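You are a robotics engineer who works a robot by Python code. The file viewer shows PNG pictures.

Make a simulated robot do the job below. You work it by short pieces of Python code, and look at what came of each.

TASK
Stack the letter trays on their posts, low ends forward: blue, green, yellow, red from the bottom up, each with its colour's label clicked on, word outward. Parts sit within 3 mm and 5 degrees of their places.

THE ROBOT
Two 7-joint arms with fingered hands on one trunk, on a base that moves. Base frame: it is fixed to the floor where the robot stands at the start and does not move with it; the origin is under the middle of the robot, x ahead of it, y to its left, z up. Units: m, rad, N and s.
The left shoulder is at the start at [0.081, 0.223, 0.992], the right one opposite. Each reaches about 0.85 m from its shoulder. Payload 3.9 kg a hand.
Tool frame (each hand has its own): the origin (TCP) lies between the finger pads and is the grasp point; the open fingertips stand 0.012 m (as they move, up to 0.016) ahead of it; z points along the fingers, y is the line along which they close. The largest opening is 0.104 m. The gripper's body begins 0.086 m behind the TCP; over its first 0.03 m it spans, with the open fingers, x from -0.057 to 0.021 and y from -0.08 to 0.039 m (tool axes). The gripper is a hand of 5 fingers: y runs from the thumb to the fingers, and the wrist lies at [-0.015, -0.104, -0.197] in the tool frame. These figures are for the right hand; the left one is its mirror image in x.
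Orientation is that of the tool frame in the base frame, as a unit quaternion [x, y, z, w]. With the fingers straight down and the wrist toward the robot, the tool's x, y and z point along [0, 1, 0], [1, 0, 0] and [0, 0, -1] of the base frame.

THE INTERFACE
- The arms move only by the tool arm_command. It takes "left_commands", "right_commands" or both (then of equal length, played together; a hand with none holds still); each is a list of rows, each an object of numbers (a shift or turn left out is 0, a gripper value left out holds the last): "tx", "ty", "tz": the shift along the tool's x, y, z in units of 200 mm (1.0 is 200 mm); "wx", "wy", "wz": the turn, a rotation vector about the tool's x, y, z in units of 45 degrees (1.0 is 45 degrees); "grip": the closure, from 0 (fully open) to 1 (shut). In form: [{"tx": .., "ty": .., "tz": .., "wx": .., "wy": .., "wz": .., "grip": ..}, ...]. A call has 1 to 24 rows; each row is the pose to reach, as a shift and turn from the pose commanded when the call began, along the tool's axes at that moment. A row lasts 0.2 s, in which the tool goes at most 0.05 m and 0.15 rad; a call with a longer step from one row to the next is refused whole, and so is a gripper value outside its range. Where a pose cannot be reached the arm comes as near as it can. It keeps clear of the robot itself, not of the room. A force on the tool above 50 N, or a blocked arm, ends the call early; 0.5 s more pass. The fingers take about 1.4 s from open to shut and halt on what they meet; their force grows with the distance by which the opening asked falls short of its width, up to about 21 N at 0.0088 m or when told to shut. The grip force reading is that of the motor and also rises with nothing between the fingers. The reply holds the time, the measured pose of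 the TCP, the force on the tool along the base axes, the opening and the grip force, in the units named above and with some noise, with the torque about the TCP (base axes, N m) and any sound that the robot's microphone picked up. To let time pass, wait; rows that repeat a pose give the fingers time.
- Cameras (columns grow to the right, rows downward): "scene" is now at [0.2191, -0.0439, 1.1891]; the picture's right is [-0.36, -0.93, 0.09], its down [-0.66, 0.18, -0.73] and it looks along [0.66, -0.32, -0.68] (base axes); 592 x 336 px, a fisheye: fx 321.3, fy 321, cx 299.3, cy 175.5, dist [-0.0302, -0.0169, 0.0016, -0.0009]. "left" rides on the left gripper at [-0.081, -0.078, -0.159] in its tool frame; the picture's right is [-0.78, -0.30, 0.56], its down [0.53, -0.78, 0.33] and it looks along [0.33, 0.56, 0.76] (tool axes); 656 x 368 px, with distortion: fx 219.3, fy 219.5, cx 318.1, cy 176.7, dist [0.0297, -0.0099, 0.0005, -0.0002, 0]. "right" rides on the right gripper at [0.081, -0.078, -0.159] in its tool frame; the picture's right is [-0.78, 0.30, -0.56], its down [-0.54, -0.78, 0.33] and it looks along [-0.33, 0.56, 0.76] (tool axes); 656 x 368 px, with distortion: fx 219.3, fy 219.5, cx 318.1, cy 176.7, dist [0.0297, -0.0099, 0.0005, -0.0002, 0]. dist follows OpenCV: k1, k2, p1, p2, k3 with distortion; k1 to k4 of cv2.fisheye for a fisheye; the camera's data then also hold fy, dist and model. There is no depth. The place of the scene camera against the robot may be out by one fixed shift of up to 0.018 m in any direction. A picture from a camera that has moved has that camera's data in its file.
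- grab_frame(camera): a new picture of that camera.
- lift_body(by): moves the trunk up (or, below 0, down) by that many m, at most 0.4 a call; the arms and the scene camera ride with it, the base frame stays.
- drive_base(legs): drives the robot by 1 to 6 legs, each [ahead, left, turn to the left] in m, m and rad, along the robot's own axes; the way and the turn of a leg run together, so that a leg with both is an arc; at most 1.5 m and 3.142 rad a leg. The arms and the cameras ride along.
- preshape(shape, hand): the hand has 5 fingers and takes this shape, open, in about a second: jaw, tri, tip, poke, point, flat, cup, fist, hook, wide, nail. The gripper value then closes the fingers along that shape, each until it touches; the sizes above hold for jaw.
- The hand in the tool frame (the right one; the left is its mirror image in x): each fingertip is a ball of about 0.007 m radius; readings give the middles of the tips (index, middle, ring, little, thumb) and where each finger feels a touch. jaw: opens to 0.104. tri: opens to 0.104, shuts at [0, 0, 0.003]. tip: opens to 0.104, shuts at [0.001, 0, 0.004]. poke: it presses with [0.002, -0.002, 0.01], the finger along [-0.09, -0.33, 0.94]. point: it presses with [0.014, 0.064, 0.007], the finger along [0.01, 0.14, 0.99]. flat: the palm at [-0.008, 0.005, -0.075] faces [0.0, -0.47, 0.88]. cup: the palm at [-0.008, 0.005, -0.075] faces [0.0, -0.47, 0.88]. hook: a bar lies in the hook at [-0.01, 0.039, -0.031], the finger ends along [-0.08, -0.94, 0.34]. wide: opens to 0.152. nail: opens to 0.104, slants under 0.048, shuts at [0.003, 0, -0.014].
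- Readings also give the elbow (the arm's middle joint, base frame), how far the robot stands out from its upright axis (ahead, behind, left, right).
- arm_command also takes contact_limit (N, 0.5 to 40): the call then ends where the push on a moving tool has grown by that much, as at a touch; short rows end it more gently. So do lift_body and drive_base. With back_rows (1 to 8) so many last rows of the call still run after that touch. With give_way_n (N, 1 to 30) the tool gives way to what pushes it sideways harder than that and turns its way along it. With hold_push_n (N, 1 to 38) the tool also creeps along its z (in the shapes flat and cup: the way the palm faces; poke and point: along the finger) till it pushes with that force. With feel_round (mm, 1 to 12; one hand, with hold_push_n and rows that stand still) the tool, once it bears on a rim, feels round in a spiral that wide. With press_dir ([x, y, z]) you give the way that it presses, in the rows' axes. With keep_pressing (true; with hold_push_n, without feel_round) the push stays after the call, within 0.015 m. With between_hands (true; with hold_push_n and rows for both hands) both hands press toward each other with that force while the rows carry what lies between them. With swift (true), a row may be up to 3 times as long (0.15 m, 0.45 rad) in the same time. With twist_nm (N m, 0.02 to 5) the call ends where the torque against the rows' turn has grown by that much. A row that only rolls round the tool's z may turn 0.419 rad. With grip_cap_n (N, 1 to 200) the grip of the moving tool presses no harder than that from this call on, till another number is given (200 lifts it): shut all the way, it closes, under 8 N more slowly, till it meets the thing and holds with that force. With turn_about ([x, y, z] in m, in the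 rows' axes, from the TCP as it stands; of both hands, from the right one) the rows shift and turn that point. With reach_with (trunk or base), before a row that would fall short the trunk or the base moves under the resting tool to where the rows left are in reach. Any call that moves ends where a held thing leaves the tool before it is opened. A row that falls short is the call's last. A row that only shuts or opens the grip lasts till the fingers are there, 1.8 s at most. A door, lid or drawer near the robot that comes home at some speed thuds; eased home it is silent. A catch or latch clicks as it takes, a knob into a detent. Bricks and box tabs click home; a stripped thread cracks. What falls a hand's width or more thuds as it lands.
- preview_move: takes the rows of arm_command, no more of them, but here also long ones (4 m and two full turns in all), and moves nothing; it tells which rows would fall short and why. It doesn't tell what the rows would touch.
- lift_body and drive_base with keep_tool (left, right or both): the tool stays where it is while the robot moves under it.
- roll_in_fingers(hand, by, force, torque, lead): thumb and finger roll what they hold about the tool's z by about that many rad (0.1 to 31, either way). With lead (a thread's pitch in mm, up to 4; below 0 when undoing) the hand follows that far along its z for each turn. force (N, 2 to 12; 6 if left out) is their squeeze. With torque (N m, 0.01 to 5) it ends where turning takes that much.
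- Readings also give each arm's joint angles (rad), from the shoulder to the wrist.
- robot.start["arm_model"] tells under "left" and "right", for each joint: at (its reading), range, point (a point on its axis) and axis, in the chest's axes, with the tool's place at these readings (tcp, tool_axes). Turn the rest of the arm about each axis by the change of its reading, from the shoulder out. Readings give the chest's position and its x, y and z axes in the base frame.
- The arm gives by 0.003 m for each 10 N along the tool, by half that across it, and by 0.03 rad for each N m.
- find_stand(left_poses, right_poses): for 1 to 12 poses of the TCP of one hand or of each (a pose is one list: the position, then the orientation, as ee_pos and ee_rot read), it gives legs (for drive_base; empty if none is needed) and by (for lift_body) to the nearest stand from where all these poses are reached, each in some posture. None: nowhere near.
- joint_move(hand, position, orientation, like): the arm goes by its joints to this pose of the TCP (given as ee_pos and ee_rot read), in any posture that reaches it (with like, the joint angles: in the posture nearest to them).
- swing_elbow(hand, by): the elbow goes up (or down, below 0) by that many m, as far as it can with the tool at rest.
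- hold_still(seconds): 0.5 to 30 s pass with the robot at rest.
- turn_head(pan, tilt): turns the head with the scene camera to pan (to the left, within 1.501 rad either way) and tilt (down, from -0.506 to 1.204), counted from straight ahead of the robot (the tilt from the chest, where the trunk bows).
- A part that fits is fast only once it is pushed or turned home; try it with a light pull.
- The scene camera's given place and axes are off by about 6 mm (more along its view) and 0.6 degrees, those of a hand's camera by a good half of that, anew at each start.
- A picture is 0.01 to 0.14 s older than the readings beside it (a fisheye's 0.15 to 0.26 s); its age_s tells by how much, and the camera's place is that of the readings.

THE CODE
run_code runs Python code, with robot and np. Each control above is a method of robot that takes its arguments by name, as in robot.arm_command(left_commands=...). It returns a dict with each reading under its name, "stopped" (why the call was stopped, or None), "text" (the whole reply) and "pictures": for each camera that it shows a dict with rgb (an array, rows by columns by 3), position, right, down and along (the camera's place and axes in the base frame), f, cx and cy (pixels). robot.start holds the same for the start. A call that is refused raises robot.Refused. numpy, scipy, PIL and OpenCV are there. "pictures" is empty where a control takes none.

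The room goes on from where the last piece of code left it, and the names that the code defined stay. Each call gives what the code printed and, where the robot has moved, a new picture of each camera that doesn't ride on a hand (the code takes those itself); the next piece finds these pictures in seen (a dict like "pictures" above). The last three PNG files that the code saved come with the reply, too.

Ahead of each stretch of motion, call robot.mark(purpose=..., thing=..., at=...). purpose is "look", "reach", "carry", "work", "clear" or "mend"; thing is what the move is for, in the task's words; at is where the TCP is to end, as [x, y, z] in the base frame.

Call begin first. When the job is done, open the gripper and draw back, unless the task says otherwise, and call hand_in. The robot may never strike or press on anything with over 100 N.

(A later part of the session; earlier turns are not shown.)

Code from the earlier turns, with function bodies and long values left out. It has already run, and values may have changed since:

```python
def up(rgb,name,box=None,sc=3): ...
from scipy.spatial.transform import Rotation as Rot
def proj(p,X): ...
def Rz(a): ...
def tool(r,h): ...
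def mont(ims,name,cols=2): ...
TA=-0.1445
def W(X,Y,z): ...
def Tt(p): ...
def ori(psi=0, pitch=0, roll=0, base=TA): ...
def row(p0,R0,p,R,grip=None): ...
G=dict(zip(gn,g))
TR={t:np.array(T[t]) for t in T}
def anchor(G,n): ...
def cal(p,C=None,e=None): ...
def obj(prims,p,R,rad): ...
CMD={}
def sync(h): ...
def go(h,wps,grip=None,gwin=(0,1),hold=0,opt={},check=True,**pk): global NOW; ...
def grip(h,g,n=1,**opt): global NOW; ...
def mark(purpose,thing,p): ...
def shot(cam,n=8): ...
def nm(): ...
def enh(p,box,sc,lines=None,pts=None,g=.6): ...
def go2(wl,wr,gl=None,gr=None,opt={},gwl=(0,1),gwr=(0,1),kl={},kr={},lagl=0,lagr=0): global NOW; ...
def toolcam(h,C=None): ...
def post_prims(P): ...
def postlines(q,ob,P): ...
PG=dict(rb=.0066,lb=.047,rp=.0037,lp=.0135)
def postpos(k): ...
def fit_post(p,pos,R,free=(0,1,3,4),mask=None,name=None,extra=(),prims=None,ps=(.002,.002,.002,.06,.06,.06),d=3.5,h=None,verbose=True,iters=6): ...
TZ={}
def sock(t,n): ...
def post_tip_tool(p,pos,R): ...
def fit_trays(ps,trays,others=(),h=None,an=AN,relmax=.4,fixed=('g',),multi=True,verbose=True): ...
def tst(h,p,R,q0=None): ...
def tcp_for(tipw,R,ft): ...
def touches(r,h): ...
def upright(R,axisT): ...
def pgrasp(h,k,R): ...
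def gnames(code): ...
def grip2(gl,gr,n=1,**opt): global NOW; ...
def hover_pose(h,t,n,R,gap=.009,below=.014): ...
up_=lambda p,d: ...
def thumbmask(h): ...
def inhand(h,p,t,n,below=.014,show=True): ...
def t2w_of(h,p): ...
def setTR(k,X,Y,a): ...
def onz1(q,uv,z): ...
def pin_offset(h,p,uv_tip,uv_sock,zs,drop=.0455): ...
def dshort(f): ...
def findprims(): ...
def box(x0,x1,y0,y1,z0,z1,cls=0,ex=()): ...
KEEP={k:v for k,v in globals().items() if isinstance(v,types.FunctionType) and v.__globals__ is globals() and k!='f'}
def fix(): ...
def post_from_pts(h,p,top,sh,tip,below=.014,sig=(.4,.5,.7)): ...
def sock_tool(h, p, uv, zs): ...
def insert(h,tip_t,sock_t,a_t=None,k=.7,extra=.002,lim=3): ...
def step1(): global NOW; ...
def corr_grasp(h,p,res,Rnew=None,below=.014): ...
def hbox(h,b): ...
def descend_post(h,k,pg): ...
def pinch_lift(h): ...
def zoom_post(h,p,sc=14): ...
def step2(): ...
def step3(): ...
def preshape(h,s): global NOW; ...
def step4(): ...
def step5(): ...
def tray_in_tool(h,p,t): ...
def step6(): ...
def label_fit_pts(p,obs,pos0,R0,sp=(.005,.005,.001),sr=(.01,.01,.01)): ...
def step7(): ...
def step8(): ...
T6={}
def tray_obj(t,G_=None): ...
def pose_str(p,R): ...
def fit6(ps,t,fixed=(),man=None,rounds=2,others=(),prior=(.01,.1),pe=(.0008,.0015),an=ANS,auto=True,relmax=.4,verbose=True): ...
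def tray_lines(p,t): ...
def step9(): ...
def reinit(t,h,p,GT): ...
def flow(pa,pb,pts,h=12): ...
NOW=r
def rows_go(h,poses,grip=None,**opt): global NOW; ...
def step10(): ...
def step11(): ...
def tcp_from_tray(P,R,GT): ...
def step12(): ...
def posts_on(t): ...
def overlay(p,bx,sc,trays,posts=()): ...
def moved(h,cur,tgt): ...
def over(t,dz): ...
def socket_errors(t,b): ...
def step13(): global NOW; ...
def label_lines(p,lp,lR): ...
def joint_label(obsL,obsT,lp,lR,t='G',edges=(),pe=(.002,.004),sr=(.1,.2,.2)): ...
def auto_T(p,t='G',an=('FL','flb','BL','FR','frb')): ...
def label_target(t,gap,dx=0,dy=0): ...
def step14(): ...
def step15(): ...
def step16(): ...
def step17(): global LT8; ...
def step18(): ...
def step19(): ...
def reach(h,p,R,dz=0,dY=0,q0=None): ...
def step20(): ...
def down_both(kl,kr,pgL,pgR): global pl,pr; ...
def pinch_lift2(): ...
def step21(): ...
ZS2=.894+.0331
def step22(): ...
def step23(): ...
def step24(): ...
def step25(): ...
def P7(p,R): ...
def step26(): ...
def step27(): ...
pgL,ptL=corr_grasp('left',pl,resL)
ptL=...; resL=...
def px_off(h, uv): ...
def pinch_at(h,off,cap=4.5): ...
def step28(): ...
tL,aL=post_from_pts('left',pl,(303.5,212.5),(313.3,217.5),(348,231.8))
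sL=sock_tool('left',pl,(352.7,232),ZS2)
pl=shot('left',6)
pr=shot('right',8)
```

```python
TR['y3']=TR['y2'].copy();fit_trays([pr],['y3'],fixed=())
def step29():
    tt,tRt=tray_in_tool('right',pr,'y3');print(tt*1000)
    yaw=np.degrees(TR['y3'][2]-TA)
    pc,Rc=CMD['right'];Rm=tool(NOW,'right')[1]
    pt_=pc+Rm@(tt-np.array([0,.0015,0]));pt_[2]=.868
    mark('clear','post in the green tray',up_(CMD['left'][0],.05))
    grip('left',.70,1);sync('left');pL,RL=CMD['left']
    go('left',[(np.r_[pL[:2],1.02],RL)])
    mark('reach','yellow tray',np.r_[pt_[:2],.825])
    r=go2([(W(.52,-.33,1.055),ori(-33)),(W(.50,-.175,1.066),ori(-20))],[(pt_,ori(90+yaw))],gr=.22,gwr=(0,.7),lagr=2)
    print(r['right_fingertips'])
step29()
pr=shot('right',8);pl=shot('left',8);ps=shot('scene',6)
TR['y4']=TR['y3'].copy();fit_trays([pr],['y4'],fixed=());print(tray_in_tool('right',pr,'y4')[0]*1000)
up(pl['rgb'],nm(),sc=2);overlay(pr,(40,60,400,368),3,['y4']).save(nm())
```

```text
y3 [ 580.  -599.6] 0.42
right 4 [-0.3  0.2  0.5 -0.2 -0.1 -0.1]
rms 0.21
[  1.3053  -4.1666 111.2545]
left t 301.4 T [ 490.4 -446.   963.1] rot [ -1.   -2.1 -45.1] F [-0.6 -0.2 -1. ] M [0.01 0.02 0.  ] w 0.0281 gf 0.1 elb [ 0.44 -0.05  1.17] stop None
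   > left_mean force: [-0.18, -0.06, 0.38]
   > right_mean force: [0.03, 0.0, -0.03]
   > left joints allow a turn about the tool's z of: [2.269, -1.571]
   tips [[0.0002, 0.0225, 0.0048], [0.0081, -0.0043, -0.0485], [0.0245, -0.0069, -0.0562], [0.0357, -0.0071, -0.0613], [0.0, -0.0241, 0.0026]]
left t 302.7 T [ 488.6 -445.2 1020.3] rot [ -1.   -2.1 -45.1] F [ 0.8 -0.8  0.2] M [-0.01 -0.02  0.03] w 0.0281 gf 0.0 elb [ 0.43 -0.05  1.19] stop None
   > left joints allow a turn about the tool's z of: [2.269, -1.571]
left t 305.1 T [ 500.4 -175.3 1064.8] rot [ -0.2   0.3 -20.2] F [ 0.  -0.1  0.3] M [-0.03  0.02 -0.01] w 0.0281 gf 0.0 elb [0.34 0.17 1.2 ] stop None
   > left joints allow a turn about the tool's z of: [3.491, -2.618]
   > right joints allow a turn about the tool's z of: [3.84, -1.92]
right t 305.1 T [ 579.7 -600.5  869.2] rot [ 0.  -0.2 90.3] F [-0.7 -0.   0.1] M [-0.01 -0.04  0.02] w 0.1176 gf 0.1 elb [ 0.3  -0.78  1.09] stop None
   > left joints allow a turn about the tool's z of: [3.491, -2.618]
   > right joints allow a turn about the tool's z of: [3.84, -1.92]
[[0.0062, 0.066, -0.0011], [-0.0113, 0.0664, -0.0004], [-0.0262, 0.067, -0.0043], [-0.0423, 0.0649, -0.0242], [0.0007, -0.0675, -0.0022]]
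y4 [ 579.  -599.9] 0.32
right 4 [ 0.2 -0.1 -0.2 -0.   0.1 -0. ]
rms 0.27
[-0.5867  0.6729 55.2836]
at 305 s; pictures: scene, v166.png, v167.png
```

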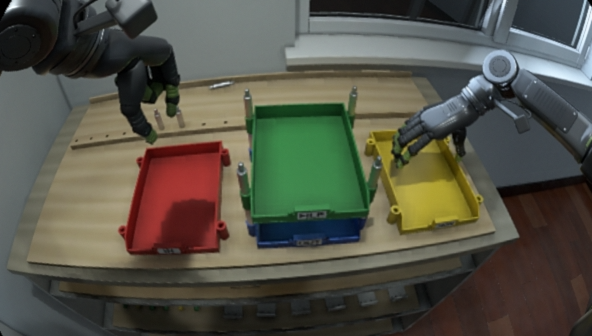

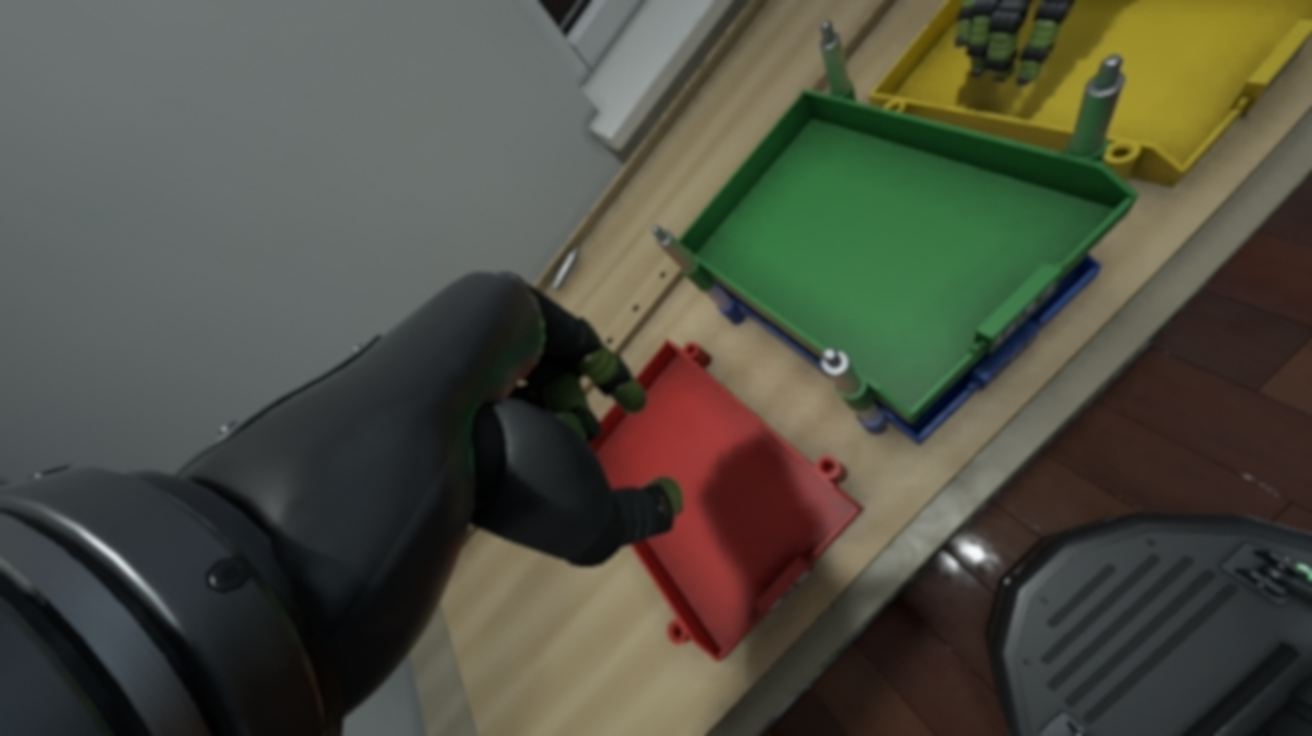

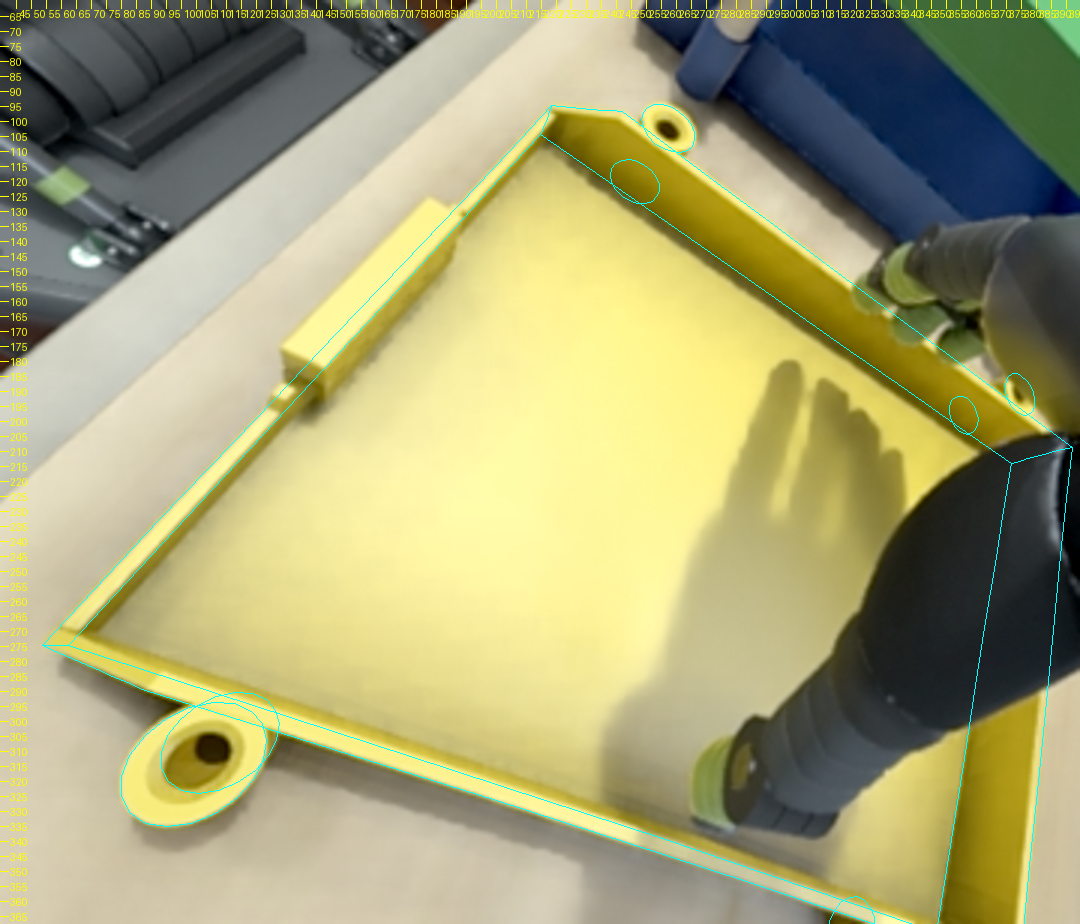

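```python
T6['G3']=(tray_obj('G2')['p'],tray_obj('G2')['R'])
fit6([pl,ps],'G3',fixed=('r2','y4'),others=posts_on('G2')+posts_on('B2')+[tray_obj('B2')])
def pins_overlay(ps_,t):
    ims=[]
    for p in ps_:
        q=cal(p)
        for ob in posts_on(t):
            u,v=np.array(proj(q,ob['p'])).reshape(2);ims.append(enh(p,(int(u)-16,int(v)-18,int(u)+16,int(v)+18),9,lines=postlines(q,ob,PG)))
    mont(ims,nm(),4)
pins_overlay([pl,ps],'G3')
def inside_grip(h,psi):
    pc,Rc=CMD[h];pm=tool(NOW,h)[0];dz=.6*(pc[2]-pm[2]);R1=ori(psi,-2.5);a=lambda z:np.r_[pc[:2],z+dz]
    r=rows_go(h,[(a(.852),Rc),(a(.838),Rc),(a(.830),Rc),(a(.827),Rc),(a(.8232),R1),(a(.8232),R1),(a(.8232),R1),(a(.8232),R1),(a(.8232),R1),(a(.8232),R1)],grip=[.22,.22,.22,.19,.17,.17,.1,.03,0,0]);print(r[h+'_fingertips'])
    return r
KEEP.update(inside_grip=inside_grip,pins_overlay=pins_overlay)
r=inside_grip('right',90.4)
pr=shot('right',8);pl=shot('left',8);ps=shot('scene',6)
T6['Y']=(tray_obj('y4')['p']+W(0,.005,.002),tray_obj('y4')['R'])
fit6([pr,pl,ps],'Y',fixed=('r2','G3'),others=posts_on('G3'),rounds=3)
YT=tray_in_tool('right',pr,'Y');print(YT[0]*1000,Rot.from_matrix(YT[1]).as_euler('xyz',degrees=True))
overlay(pr,(40,40,420,368),3,['Y']).save(nm())
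```

```text
G3 pos [ 578.1 -357.8  894.2] rpy [-0.22  0.22 -2.27] sd [0.3 0.3 0.5] [0.25 0.19 0.1 ] rms 0.89
  left ['G3:BL', 'G3:BR', 'G3:FR', 'G3:brt', 'G3:flb', 'G3:frb', 'r2:BR', 'r2:FL', 'r2:FR', 'r2:brt', 'r2:flb', 'r2:frb', 'y4:BL', 'y4:FL', 'y4:blt', 'y4:flb'] [-0.4 -1.7 -0.5  2.7  0.6  0.2]
  scene ['G3:BL', 'G3:BR', 'G3:FL', 'G3:FR', 'G3:blt', 'G3:brt', 'G3:flb', 'G3:frb', 'r2:BL', 'r2:BR', 'r2:FL', 'r2:FR', 'r2:blt', 'r2:brt', 'r2:flb', 'r2:frb', 'y4:BL', 'y4:FL', 'y4:FR', 'y4:blt', 'y4:brt', 'y4:flb', 'y4:frb'] [ 0.1 -0.  -1.2 -0.7  0.6 -0.2]
right t 308.2 T [ 578.9 -600.   822.1] rot [-2.1  1.7 90.2] F [ 0.5  0.4 -2.4] M [-0.01  0.03  0.03] w 0.1484 gf 0.0 elb [ 0.3  -0.77  1.07] stop None
   > left_mean force: [-0.07, 0.08, 0.05]
   > right_mean force: [0.04, 0.09, -1.61]
   > right_touch: [[0.0059, 0.0878, -0.0143], [-0.0098, 0.0866, -0.0274], [-0.0229, 0.088, -0.0195], -, [0.0011, -0.0758, -0.0031]]
   > right joints allow a turn about the tool's z of: [3.84, -1.92]
[[0.0064, 0.0816, -0.0139], [-0.0098, 0.0761, -0.0104], [-0.0277, 0.0819, -0.0168], [-0.0466, 0.0778, -0.0382], [-0.0033, -0.0665, -0.0049]]
Y pos [ 580.7 -593.9  818. ] rpy [ 0.34 -0.57  1.71] sd [0.4 0.4 0.6] [0.29 0.2  0.16] rms 1.65
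  right ['Y:FL', 'Y:flb', 'G3:BL', 'G3:BR', 'G3:blt', 'G3:brt'] [-2.   0.2 -0.4 -0.9 -0.6 -0.1]
  left ['Y:FL', 'Y:blt', 'Y:flb', 'r2:BR', 'r2:FL', 'r2:FR', 'r2:brt', 'r2:flb', 'r2:frb', 'G3:BL', 'G3:BR', 'G3:FR', 'G3:brt', 'G3:flb', 'G3:frb'] [-0.2 -1.9 -0.5  2.2  0.5  0.3]
  scene ['Y:BL', 'Y:BR', 'Y:FL', 'Y:FR', 'Y:blt', 'Y:flb', 'Y:frb', 'r2:BL', 'r2:BR', 'r2:FL', 'r2:FR', 'r2:blt', 'r2:brt', 'r2:flb', 'r2:frb', 'G3:BL', 'G3:BR', 'G3:FL', 'G3:FR', 'G3:blt', 'G3:brt', 'G3:frb'] [ 0.7 -0.1 -0.4 -0.3 -0.2  0.4]
[-1.585   6.471   3.2729] [-177.225     0.4431  178.418 ]
at 308 s; pictures: scene, v168.png, v169.png
```

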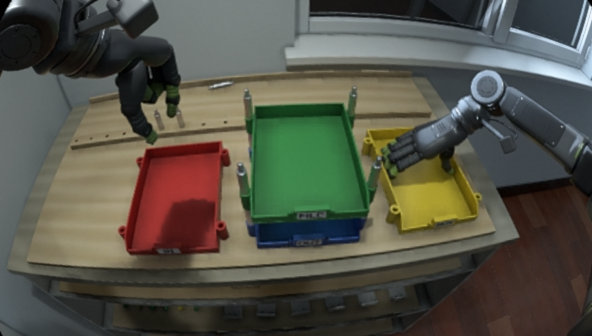

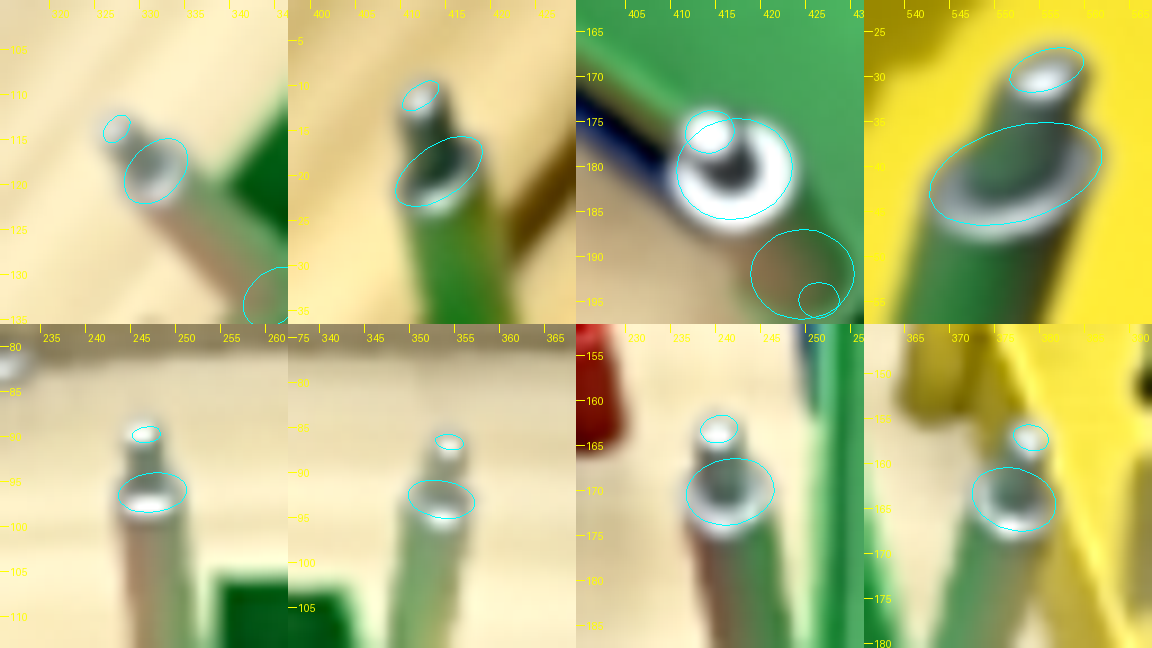

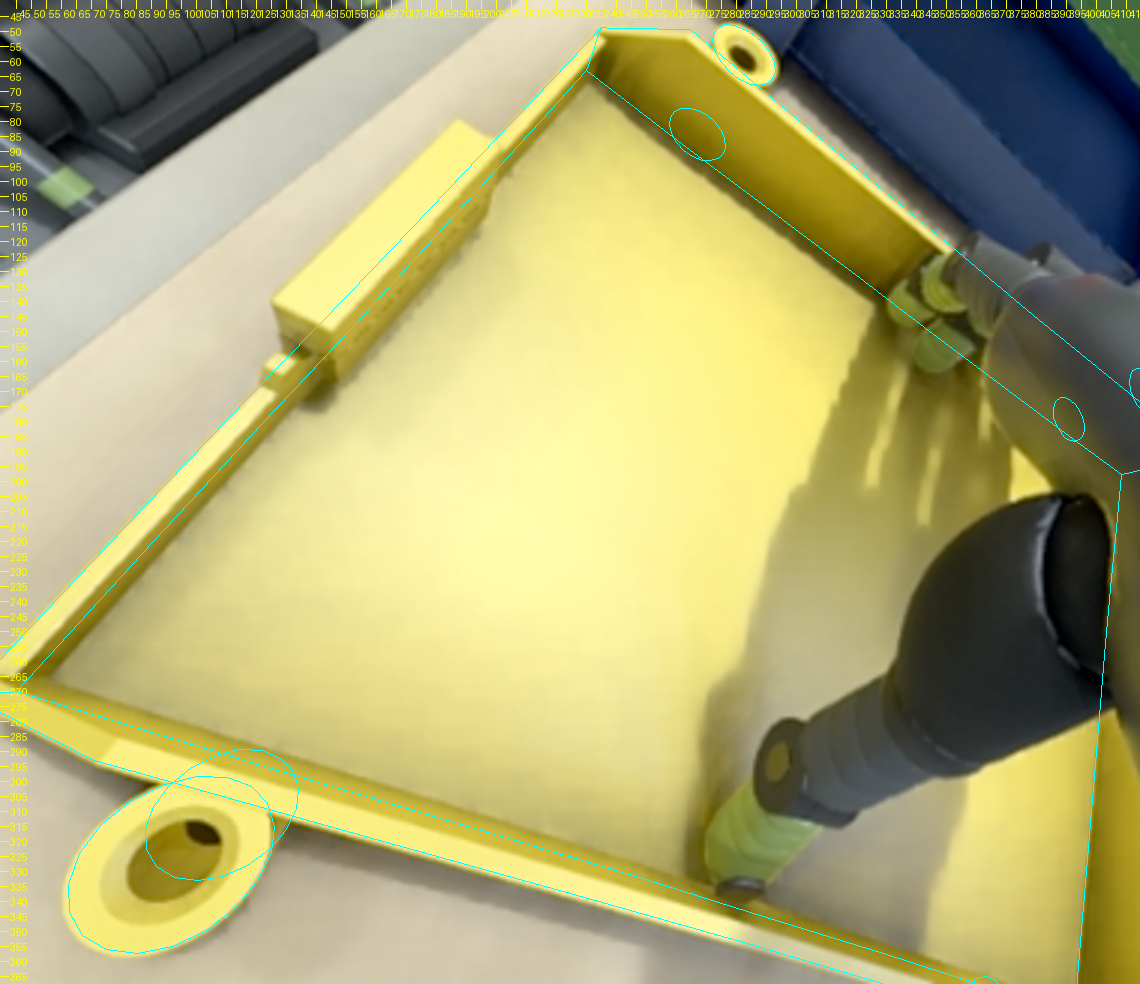

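```python
setTR('G4',577.9,-357.2,-2.2);TZ['G4']=.894
def carry_tray(h,GT,base,hover=.0135+.013,clear=.025,thing=''):
    pc,Rc=CMD[h];P0=pc+Rc@GT[0];R0=Rc@GT[1];P1,R1=over(base,hover);zt=over(base,.0135+clear)[0][2]
    from scipy.spatial.transform import Slerp
    sl=Slerp([0,1],Rot.from_matrix([R0,R1]));sm=lambda x:(lambda y:y*y*(3-2*y))(np.clip(x,0,1))
    nz=int(np.ceil((zt-P0[2])*1.5/.034));ny=10;N=nz+ny-2;i=np.arange(1,N+1)
    Z=P0[2]+(zt-P0[2])*sm(i/nz)+(P1[2]-zt)*sm((i-(N-4))/4);s=sm((i-(nz-2))/ny)
    poses=[tcp_from_tray(np.r_[P0[:2]+(P1[:2]-P0[:2])*s[k],Z[k]],sl(sm(i[k]/N)).as_matrix(),GT) for k in range(N)]
    print(N,np.round(Z,3),np.round(s*np.linalg.norm(P1[:2]-P0[:2]),3))
    pv_=robot.preview_move(**{h+'_commands':[row(pc,Rc,*x) for x in poses]});print(pv_['text'][:160])
    if 'every row is in reach' not in pv_['text']: return False
    mark('carry',thing,poses[-1][0]);r=rows_go(h,poses);print(r[h+'_fingertips']);return True
KEEP['carry_tray']=carry_tray
ok_=carry_tray('right',YT,'G4',thing='yellow tray onto the green tray posts')
if ok_:
    pr=shot('right',8);pl=shot('left',8);ps=shot('scene',6)
    reinit('Y','right',pr,YT)
    fit6([pr,pl,ps],'Y',fixed=('r2','G4'),others=posts_on('G4')+[tray_obj('B2')],rounds=3)
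    socket_errors('Y','G4')
    overlay(pl,(300,0,656,230),4,['Y'],posts_on('G4')).save(nm());overlay(pr,(40,40,420,368),3,['Y'],posts_on('G4')).save(nm())
```

```text
17 [0.826 0.843 0.869 0.899 0.931 0.961 0.987 1.005 1.011 1.011 1.011 1.011 1.011 1.009 1.005 1.001 0.999] [0.    0.    0.    0.    0.    0.    0.    0.007 0.025 0.052 0.084 0.12  0.155 0.188 0.215 0.233 0.24 ]
every row is in reach
right fingertips at the last pose, as now bent (base frame): [[0.533, -0.359, 1.013], [0.547, -0.368, 1.01], [0.565, -0.365, 1.015], [0.58
right t 312.0 T [ 579.2 -357.6 1004.4] rot [-2.1  2.6 86.1] F [ 0.1 -0.4 -2.6] M [ 0.04 -0.01  0.01] w 0.1479 gf 0.1 elb [ 0.39 -0.68  1.16] stop None
   > right_touch: [[0.0064, 0.0904, -0.0147], [-0.0114, 0.0889, -0.0269], [-0.0257, 0.0893, -0.0197], -, [0.0058, -0.0742, -0.0024]]
   > right joints allow a turn about the tool's z of: [3.84, -1.745]
[[0.006, 0.0825, -0.0154], [-0.0111, 0.079, -0.0103], [-0.0281, 0.0836, -0.0165], [-0.0466, 0.0778, -0.0382], [0.0024, -0.0633, -0.0026]]
Y pos [ 577.5 -350.3  997.8] rpy [ 0.92  1.33 -4.41] sd [0.3 0.3 0.4] [0.18 0.12 0.1 ] rms 1.09
  right ['Y:FL', 'Y:flb', 'r2:BL'] [ 0.  -0.1  0.4 -0.3 -0.6 -0.3]
  left ['Y:BL', 'Y:FL', 'Y:blt', 'Y:flb', 'Y:frb', 'r2:BR', 'r2:FL', 'r2:FR', 'r2:brt', 'r2:flb', 'r2:frb', 'G4:BL', 'G4:flb', 'G4:frb'] [-0.1 -0.7 -0.2 -1.2 -1.4  1.9]
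  scene ['Y:BL', 'Y:BR', 'Y:FL', 'Y:FR', 'Y:blt', 'Y:brt', 'Y:flb', 'Y:frb', 'r2:BL', 'r2:BR', 'r2:FL', 'r2:FR', 'r2:blt', 'r2:brt', 'r2:flb', 'r2:frb', 'G4:FL', 'G4:FR', 'G4:flb', 'G4:frb'] [-0.1  0.7  0.5  0.2 -0.4 -0.3]
BL [ 2.9  3.4 24.7] BR [-4.2  3.8 21.8] FL [ 3.3  9.9 28.7] FR [-3.8 10.4 25.7]
at 312 s; pictures: scene, v170.png, v171.png
```

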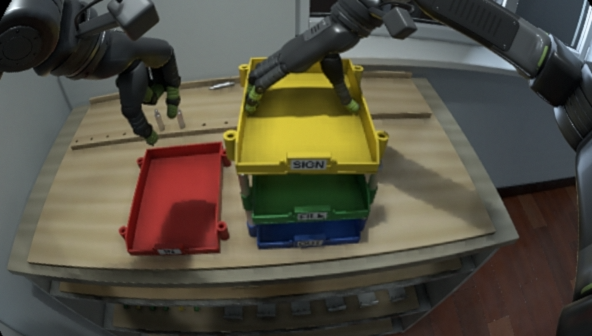

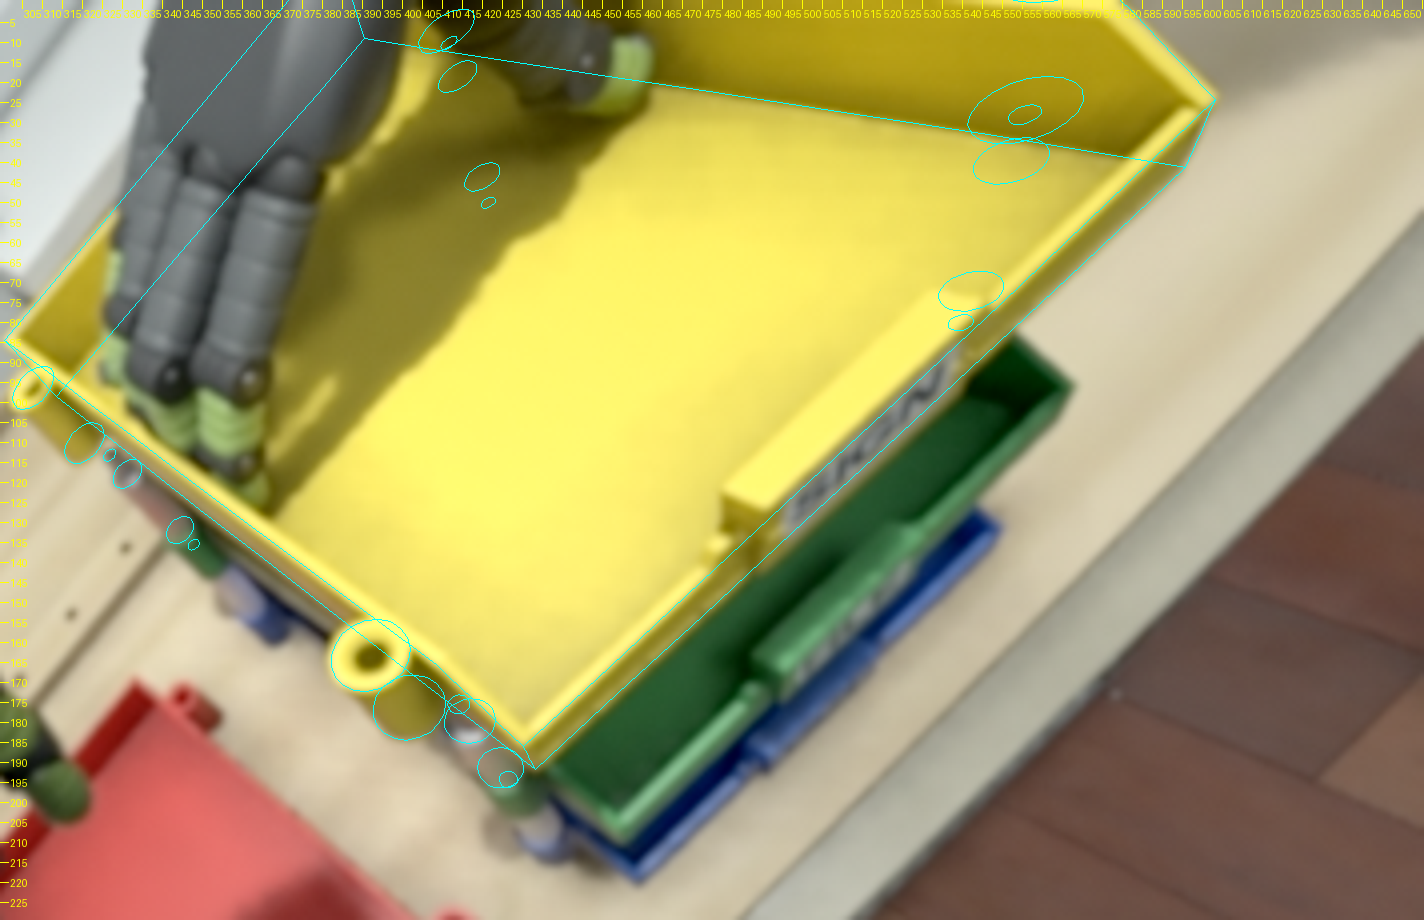

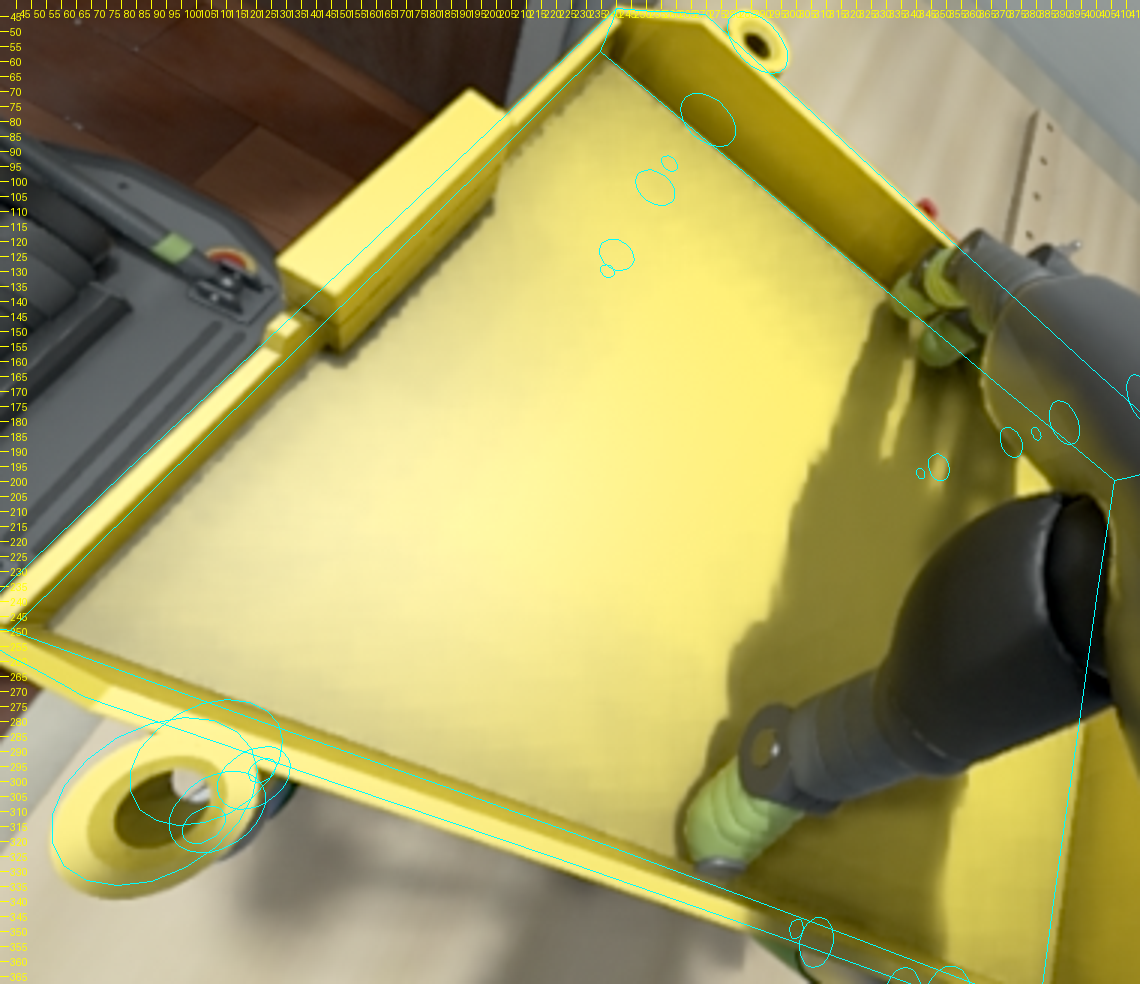

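```python
fit6([pr,pl,ps],'Y',fixed=('r2','G4'),others=posts_on('G4')+[tray_obj('B2')],man=[{'FR':(89.3,310.5),'FL':(287.5,54)},{'FL':(393,164),'BL':(308.5,96.3)},{}])
socket_errors('Y','G4')
YT=tray_in_tool('right',pr,'Y')
r=go('right',[moved('right',T6['Y'],over('G4',.0175))],step=.005)
pr=shot('right',8);pl=shot('left',8);ps=shot('scene',6)
reinit('Y','right',pr,YT)
fit6([pr,pl,ps],'Y',fixed=('r2','G4'),others=posts_on('G4')+[tray_obj('B2')],man=[{'FR':(89.3,310.5),'FL':(287.5,54)},{},{}])
socket_errors('Y','G4')
mont([overlay(ps,(218,125,262,195),9,['Y'],posts_on('G4')),overlay(ps,(355,125,399,195),9,['Y'],posts_on('G4')),overlay(pl,(380,145,440,205),10,['Y'],posts_on('G4')),overlay(pr,(50,270,135,345),8,['Y'],posts_on('G4'))],nm(),2)
```

```text
Y pos [ 577.5 -350.4  997.8] rpy [ 0.91  1.33 -4.41] sd [0.3 0.3 0.4] [0.16 0.12 0.07] rms 1.10
  right ['Y:FL', 'Y:flb', 'r2:BL', 'Y:FR'] [-0.3 -0.8  1.8 -0.  -0.5 -0.3]
  left ['Y:BL', 'Y:FL', 'Y:blt', 'Y:flb', 'Y:frb', 'r2:BR', 'r2:FL', 'r2:FR', 'r2:brt', 'r2:flb', 'r2:frb', 'G4:BL', 'G4:flb', 'G4:frb'] [-0.1 -0.9 -0.2 -1.5 -1.4  2.1]
  scene ['Y:BL', 'Y:BR', 'Y:FL', 'Y:FR', 'Y:blt', 'Y:brt', 'Y:flb', 'Y:frb', 'r2:BL', 'r2:BR', 'r2:FL', 'r2:FR', 'r2:blt', 'r2:brt', 'r2:flb', 'r2:frb', 'G4:FL', 'G4:FR', 'G4:frb'] [-0.2  0.7  0.4  0.1 -0.2 -0.1]
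BL [ 3.   3.3 24.7] BR [-4.2  3.7 21.8] FL [ 3.4  9.8 28.6] FR [-3.8 10.3 25.7] 
right t 313.3 T [ 579.7 -365.6  994.7] rot [-3.5  2.2 88. ] F [ 0.2  0.8 -2.5] M [-0.01 -0.01 -0.02] w 0.1478 gf 0.0 elb [ 0.39 -0.68  1.16] stop None
   > right_touch: [-, [-0.0113, 0.0889, -0.0272], [-0.0256, 0.0897, -0.0201], -, [0.0054, -0.0741, -0.0015]]
   > right joints allow a turn about the tool's z of: [3.84, -2.094]
Y pos [ 579.3 -357.8  990. ] rpy [ 0.24 -0.62 -2.55] sd [0.3 0.2 0.4] [0.17 0.12 0.07] rms 0.62
  right ['Y:FL', 'Y:flb', 'r2:BL', 'Y:FR'] [ 0.1 -2.4  0.8  0.4 -0.3 -0.7]
  left ['Y:BL', 'Y:FL', 'Y:blt', 'Y:flb', 'Y:frb', 'r2:BR', 'r2:FL', 'r2:FR', 'r2:brt', 'r2:flb', 'r2:frb', 'G4:BL', 'G4:flb', 'G4:frb'] [-0.7 -0.1  0.2 -0.6 -0.3  0.6]
  scene ['Y:BL', 'Y:BR', 'Y:FL', 'Y:FR', 'Y:blt', 'Y:flb', 'r2:BL', 'r2:BR', 'r2:FL', 'r2:FR', 'r2:blt', 'r2:brt', 'r2:flb', 'r2:frb', 'G4:FL', 'G4:FR', 'G4:flb', 'G4:frb'] [ 0.3  0.6 -0.2  0.   0.   1.1]
BL [ 2.  -1.1 18.7] BR [ 0.8 -1.1 17.9] FL [ 2.  -0.1 16.9] FR [ 0.9 -0.  16.1]
at 313 s; pictures: scene, v172.png
```

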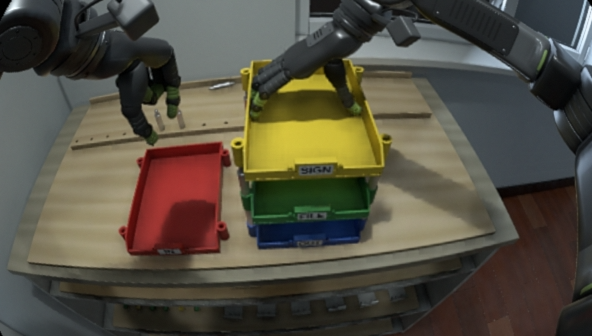

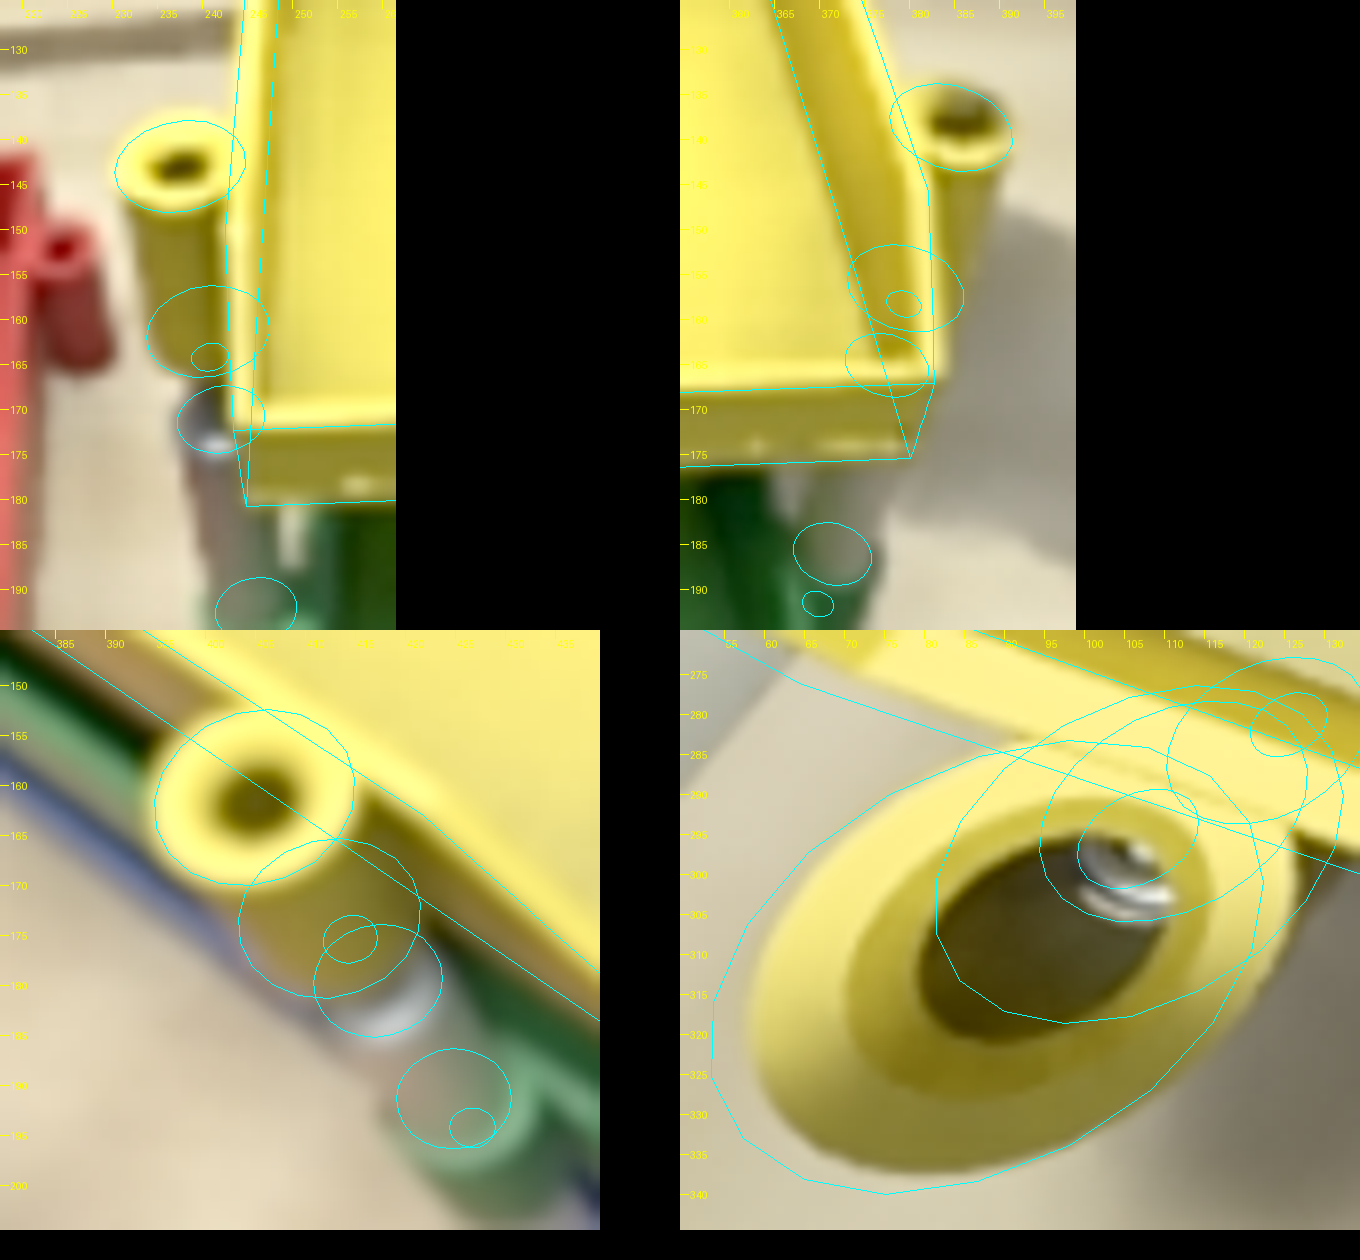

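```python
fit6([pr,pl,ps],'Y',fixed=('r2','G4'),others=posts_on('G4')+[tray_obj('B2')],man=[{'FR':(93.5,309)},{},{}],verbose=False)
socket_errors('Y','G4');YT=tray_in_tool('right',pr,'Y')
a_=moved('right',T6['Y'],over('G4',.0148));b_=moved('right',T6['Y'],over('G4',-.005))
mark('carry','yellow tray onto the green tray posts',b_[0])
r=go('right',[a_,b_],step=.004,opt=dict(contact_limit=7))
pl=shot('left',8);pr=shot('right',8);ps=shot('scene',6)
reinit('Y','right',pr,YT)
fit6([pl,pr,ps],'Y',fixed=('r2','G4'),others=posts_on('G4')+[tray_obj('B2')])
socket_errors('Y','G4')
mont([enh(ps,(218,120,400,250),5),enh(pl,(300,80,480,225),5)],nm(),2)
```

```text
BL [ 1.9 -0.9 18.7] BR [ 1.  -0.8 17.6] FL [ 1.9 -0.1 16.9] FR [ 1.1 -0.1 15.8] 
right t 315.9 T [ 578.6 -363.9  979.1] rot [-3.4  2.8 88. ] F [0.4 0.1 0.6] M [-0.03 -0.   -0.03] w 0.1469 gf 0.0 elb [ 0.39 -0.68  1.15] stop stopped in row 8 (right hand): the force on the tool changed by as much as was asked; the commanded pose now lies on the row's line, as far along as the tool got
   > right_touch: [-, [-0.0113, 0.0889, -0.027], [-0.0243, 0.0902, -0.0196], -, [0.0047, -0.0747, -0.0018]]
   > right joints allow a turn about the tool's z of: [3.84, -2.094]
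   > stopped in row 8 (right hand): the force on the tool changed by as much as was asked; the commanded pose now lies on the row's line, as far along as the tool got
Y pos [ 577.9 -356.6  974.1] rpy [-0.07  0.14 -1.96] sd [0.2 0.2 0.3] [0.15 0.12 0.08] rms 0.47
  left ['Y:BL', 'Y:FL', 'Y:FR', 'Y:flb', 'Y:frb', 'r2:BR', 'r2:FL', 'r2:FR', 'r2:brt', 'r2:flb', 'r2:frb', 'G4:flb', 'G4:frb'] [-0.7  0.1  0.2 -0.1 -0.6 -0. ]
  right ['Y:FL', 'Y:flb', 'r2:BL', 'r2:FL', 'r2:blt'] [-0.7 -0.1  0.1 -0.8 -0.7 -0.7]
  scene ['Y:BL', 'Y:BR', 'Y:FL', 'Y:FR', 'Y:blt', 'Y:brt', 'Y:flb', 'Y:frb', 'r2:BL', 'r2:BR', 'r2:FL', 'r2:FR', 'r2:blt', 'r2:brt', 'r2:flb', 'r2:frb', 'G4:FL', 'G4:FR', 'G4:flb', 'G4:frb'] [ 0.2  0.1  0.1 -0.6 -0.2  0.5]
BL [-0.4  1.   1.2] BR [0.4 0.9 1.5] FL [-0.4  0.3  1.6] FR [0.4 0.2 1.9]
at 316 s; pictures: scene, v173.png
```

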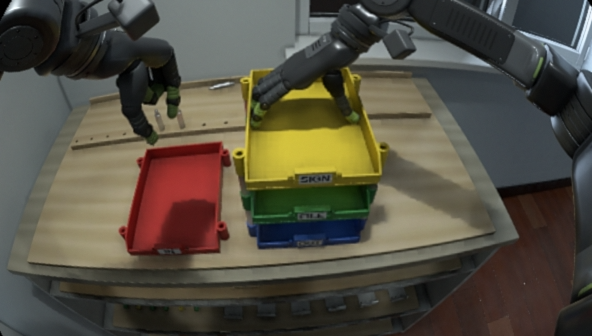

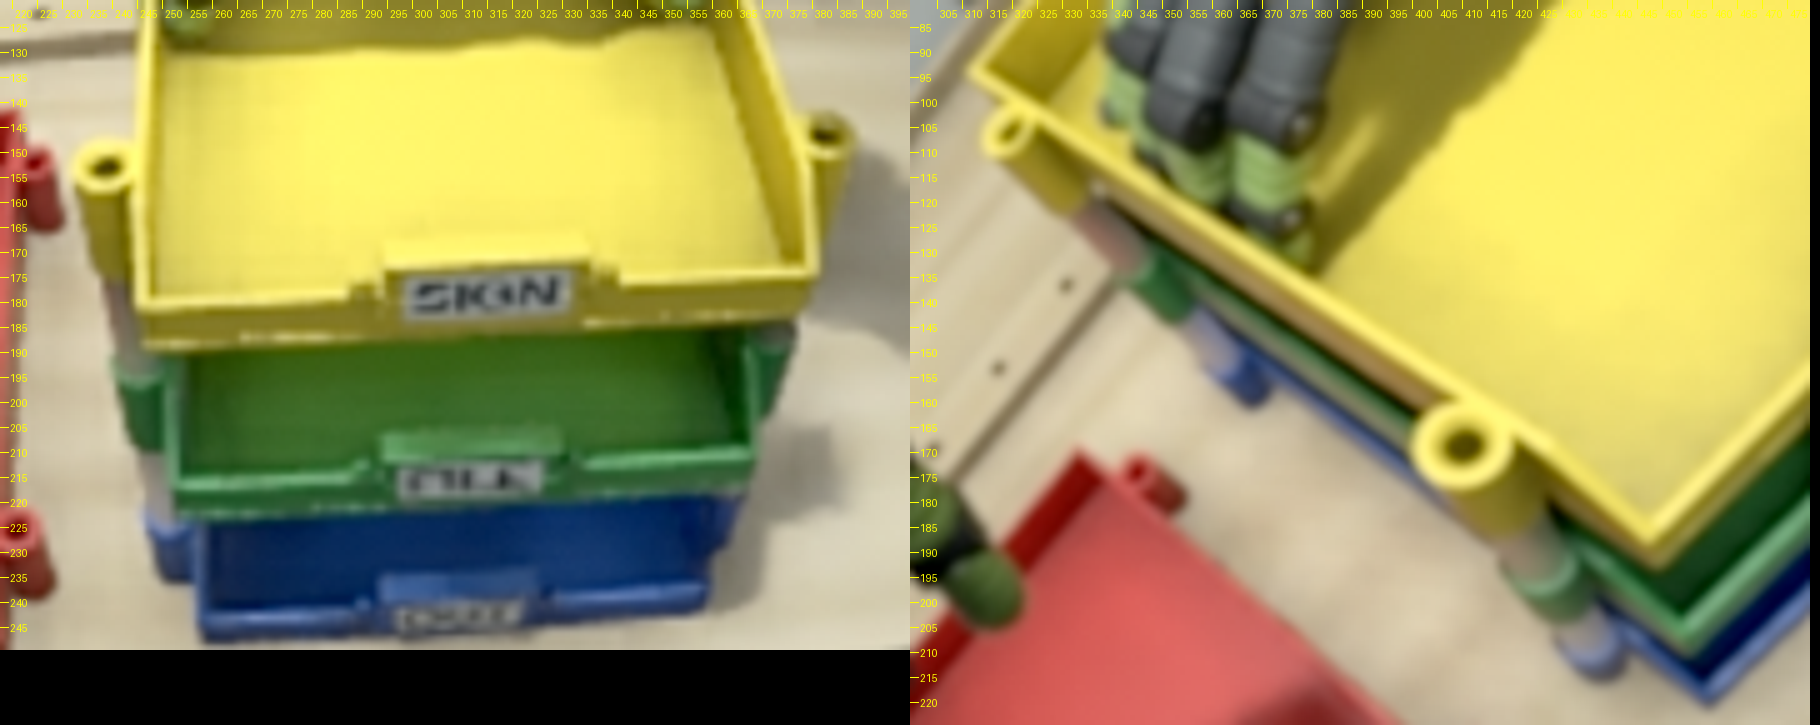

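```python
def posts_on(t): return [obj(post_prims(PG),sock(t,n)+np.array([0,0,.0465]),np.eye(3),.07) for n in('BL','BR','FL','FR')]
def over(t,dz): 
    ob=tray_obj(t);return ob['p']+np.array([0,0,.080+dz]),Rz(np.arctan2(ob['R'][1,0],ob['R'][0,0]))
def socket_errors(t,b):
    for n_ in('BL','BR','FL','FR'):
        a_=anchor(G,n_).copy();a_[2]=0;print(n_,((Tt(T6[t][0]+T6[t][1]@a_)-Tt(sock(b,n_))-[0,0,.0469])*1000).round(1),end=' ')
    print()
def release_tray(h,thing):
    pc,Rc=CMD[h];y=Rc@np.array([0,1.,0]);y[2]=0
    mark('clear',thing,up_(pc,.08))
    poses=[(pc+y*s+np.array([0,0,z]),Rc) for s,z in((.0025,-.001),(.005,-.001),(.008,-.0005),(.008,.001),(.008,.003),(.008,.005))]
    return rows_go(h,poses,grip=[.045,.09,.135,.19,.25,.28])
KEEP.update(posts_on=posts_on,over=over,socket_errors=socket_errors,release_tray=release_tray)
def step30():
    sync('right');release_tray('right','yellow tray')
    pR,RR=CMD['right'];go('right',[(np.r_[pR[:2],1.045],RR)])
    if NOW['stopped']: sync('right');pR,RR=CMD['right']
    R7=ori(-20);hL=pgrasp('left',7,R7)+np.array([0,0,.04])
    mark('reach','next post in the rack',hL)
    go2([(W(.70,-.105,1.03),R7),(up_(hL,.05),R7),(hL,R7)],[(np.r_[pR[:2],1.06],RR),(W(.55,-.52,1.10),ori(55)),(W(.52,-.64,1.10),ori(25))])
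step30()
pl=shot('left',8);pr=shot('right',8);ps=shot('scene',6)
fit6([pr,ps],'Y',fixed=('r2','G4'),others=posts_on('G4')+[tray_obj('B2')]);socket_errors('Y','G4')
resL=fit_post(pl,postpos(7),np.eye(3));pgL,ptL=corr_grasp('left',pl,resL);print(ptL*1000)
if np.abs(ptL[:2]).max()<.006:
    pl,resL,ptL=descend_post('left',7,pgL)
    enh(pl,hbox('left',(270,190,350,260)),8).save(nm())
up(pr['rgb'],nm(),sc=2)
```

```text
right t 318.1 T [ 580.6 -358.   985.1] rot [-3.4  2.6 88.5] F [-0.4 -1.6  0.3] M [ 0.06  0.01 -0.02] w 0.1287 gf 6.6 elb [ 0.39 -0.68  1.15] stop stopped in row 6 (right hand): the held thing left the tool; the commanded pose is now the measured one
   > right_touch: [-, [-0.0106, 0.0823, -0.0208], -, -, -]
   > right joints allow a turn about the tool's z of: [3.84, -2.094]
   > stopped in row 6 (right hand): the held thing left the tool; the commanded pose is now the measured one
right t 319.0 T [ 577.5 -357.8  987.3] rot [-2.9  2.2 88.5] F [-0.7 -0.6  2.8] M [ 0.18 -0.02  0.01] w 0.1211 gf 6.9 elb [ 0.4  -0.68  1.15] stop stopped in row 1 (right hand): the held thing left the tool; the commanded pose is now the measured one
   > right_touch: [-, [-0.0075, 0.0687, 0.0076], -, -, -]
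   > right joints allow a turn about the tool's z of: [3.84, -2.094]
   > stopped in row 1 (right hand): the held thing left the tool; the commanded pose is now the measured one
left t 322.7 T [ 778.7 -102.9  900. ] rot [ -0.1   0.2 -20.2] F [ 0.3  0.1 -0.4] M [-0.01 -0.    0.  ] w 0.0281 gf 0.0 elb [0.41 0.08 1.1 ] stop None
   > left joints allow a turn about the tool's z of: [0.698, -1.571]
   > right joints allow a turn about the tool's z of: [2.793, -1.92]
right t 322.7 T [ 521.9 -639.2 1101.3] rot [-0.2 -0.1 25. ] F [-0.1 -0.1  0.4] M [-0.   -0.06  0.02] w 0.1097 gf 0.0 elb [ 0.2  -0.82  1.16] stop None
   > left joints allow a turn about the tool's z of: [0.698, -1.571]
   > right joints allow a turn about the tool's z of: [2.793, -1.92]
Y pos [ 577.9 -356.3  974.6] rpy [-0.1  -0.09 -2.  ] sd [0.4 0.3 0.5] [0.22 0.16 0.12] rms 0.88
  right ['Y:BR', 'Y:FR', 'Y:brt', 'Y:frb', 'r2:frb', 'G4:BR', 'G4:FR', 'G4:flb', 'G4:frb'] [-0.1  1.2 -0.9 -2.  -0.7  1.8]
  scene ['Y:BL', 'Y:BR', 'Y:FL', 'Y:blt', 'Y:brt', 'Y:flb', 'Y:frb', 'r2:BL', 'r2:BR', 'r2:FL', 'r2:FR', 'r2:blt', 'r2:brt', 'r2:flb', 'r2:frb', 'G4:FL', 'G4:FR', 'G4:flb', 'G4:frb'] [ 0.5 -0.  -0.6 -0.4  0.1  0.7]
BL [-0.3  1.2  0.6] BR [0.3 1.2 1. ] FL [-0.3  0.6  0.4] FR [0.3 0.6 0.7] 
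post shoulder [777.9 -99.9 874. ] tip [773.8 -96.3 814.7] lean [ 3.9 -3.4] sd [ 0.3  0.2 12.7 19.7]
[ 3.8298 -1.1081 39.9361]
left t 323.7 T [779.5 -99.4 864.9] rot [ -0.2   0.2 -20.2] F [ 0.2  0.  -0.3] M [ 0.05 -0.    0.01] w 0.0281 gf 0.1 elb [0.41 0.08 1.08] stop None
   > left joints allow a turn about the tool's z of: [0.698, -1.571]
post shoulder [777.7 -98.3 874. ] tip [774.1 -97.5 814.6] lean [ 3.4 -0.8] sd [ 0.4  0.2 13.2 23.6]
post in tool [-0.3  0.5  5.3]
at 324 s; pictures: scene, v174.png, v175.png
```

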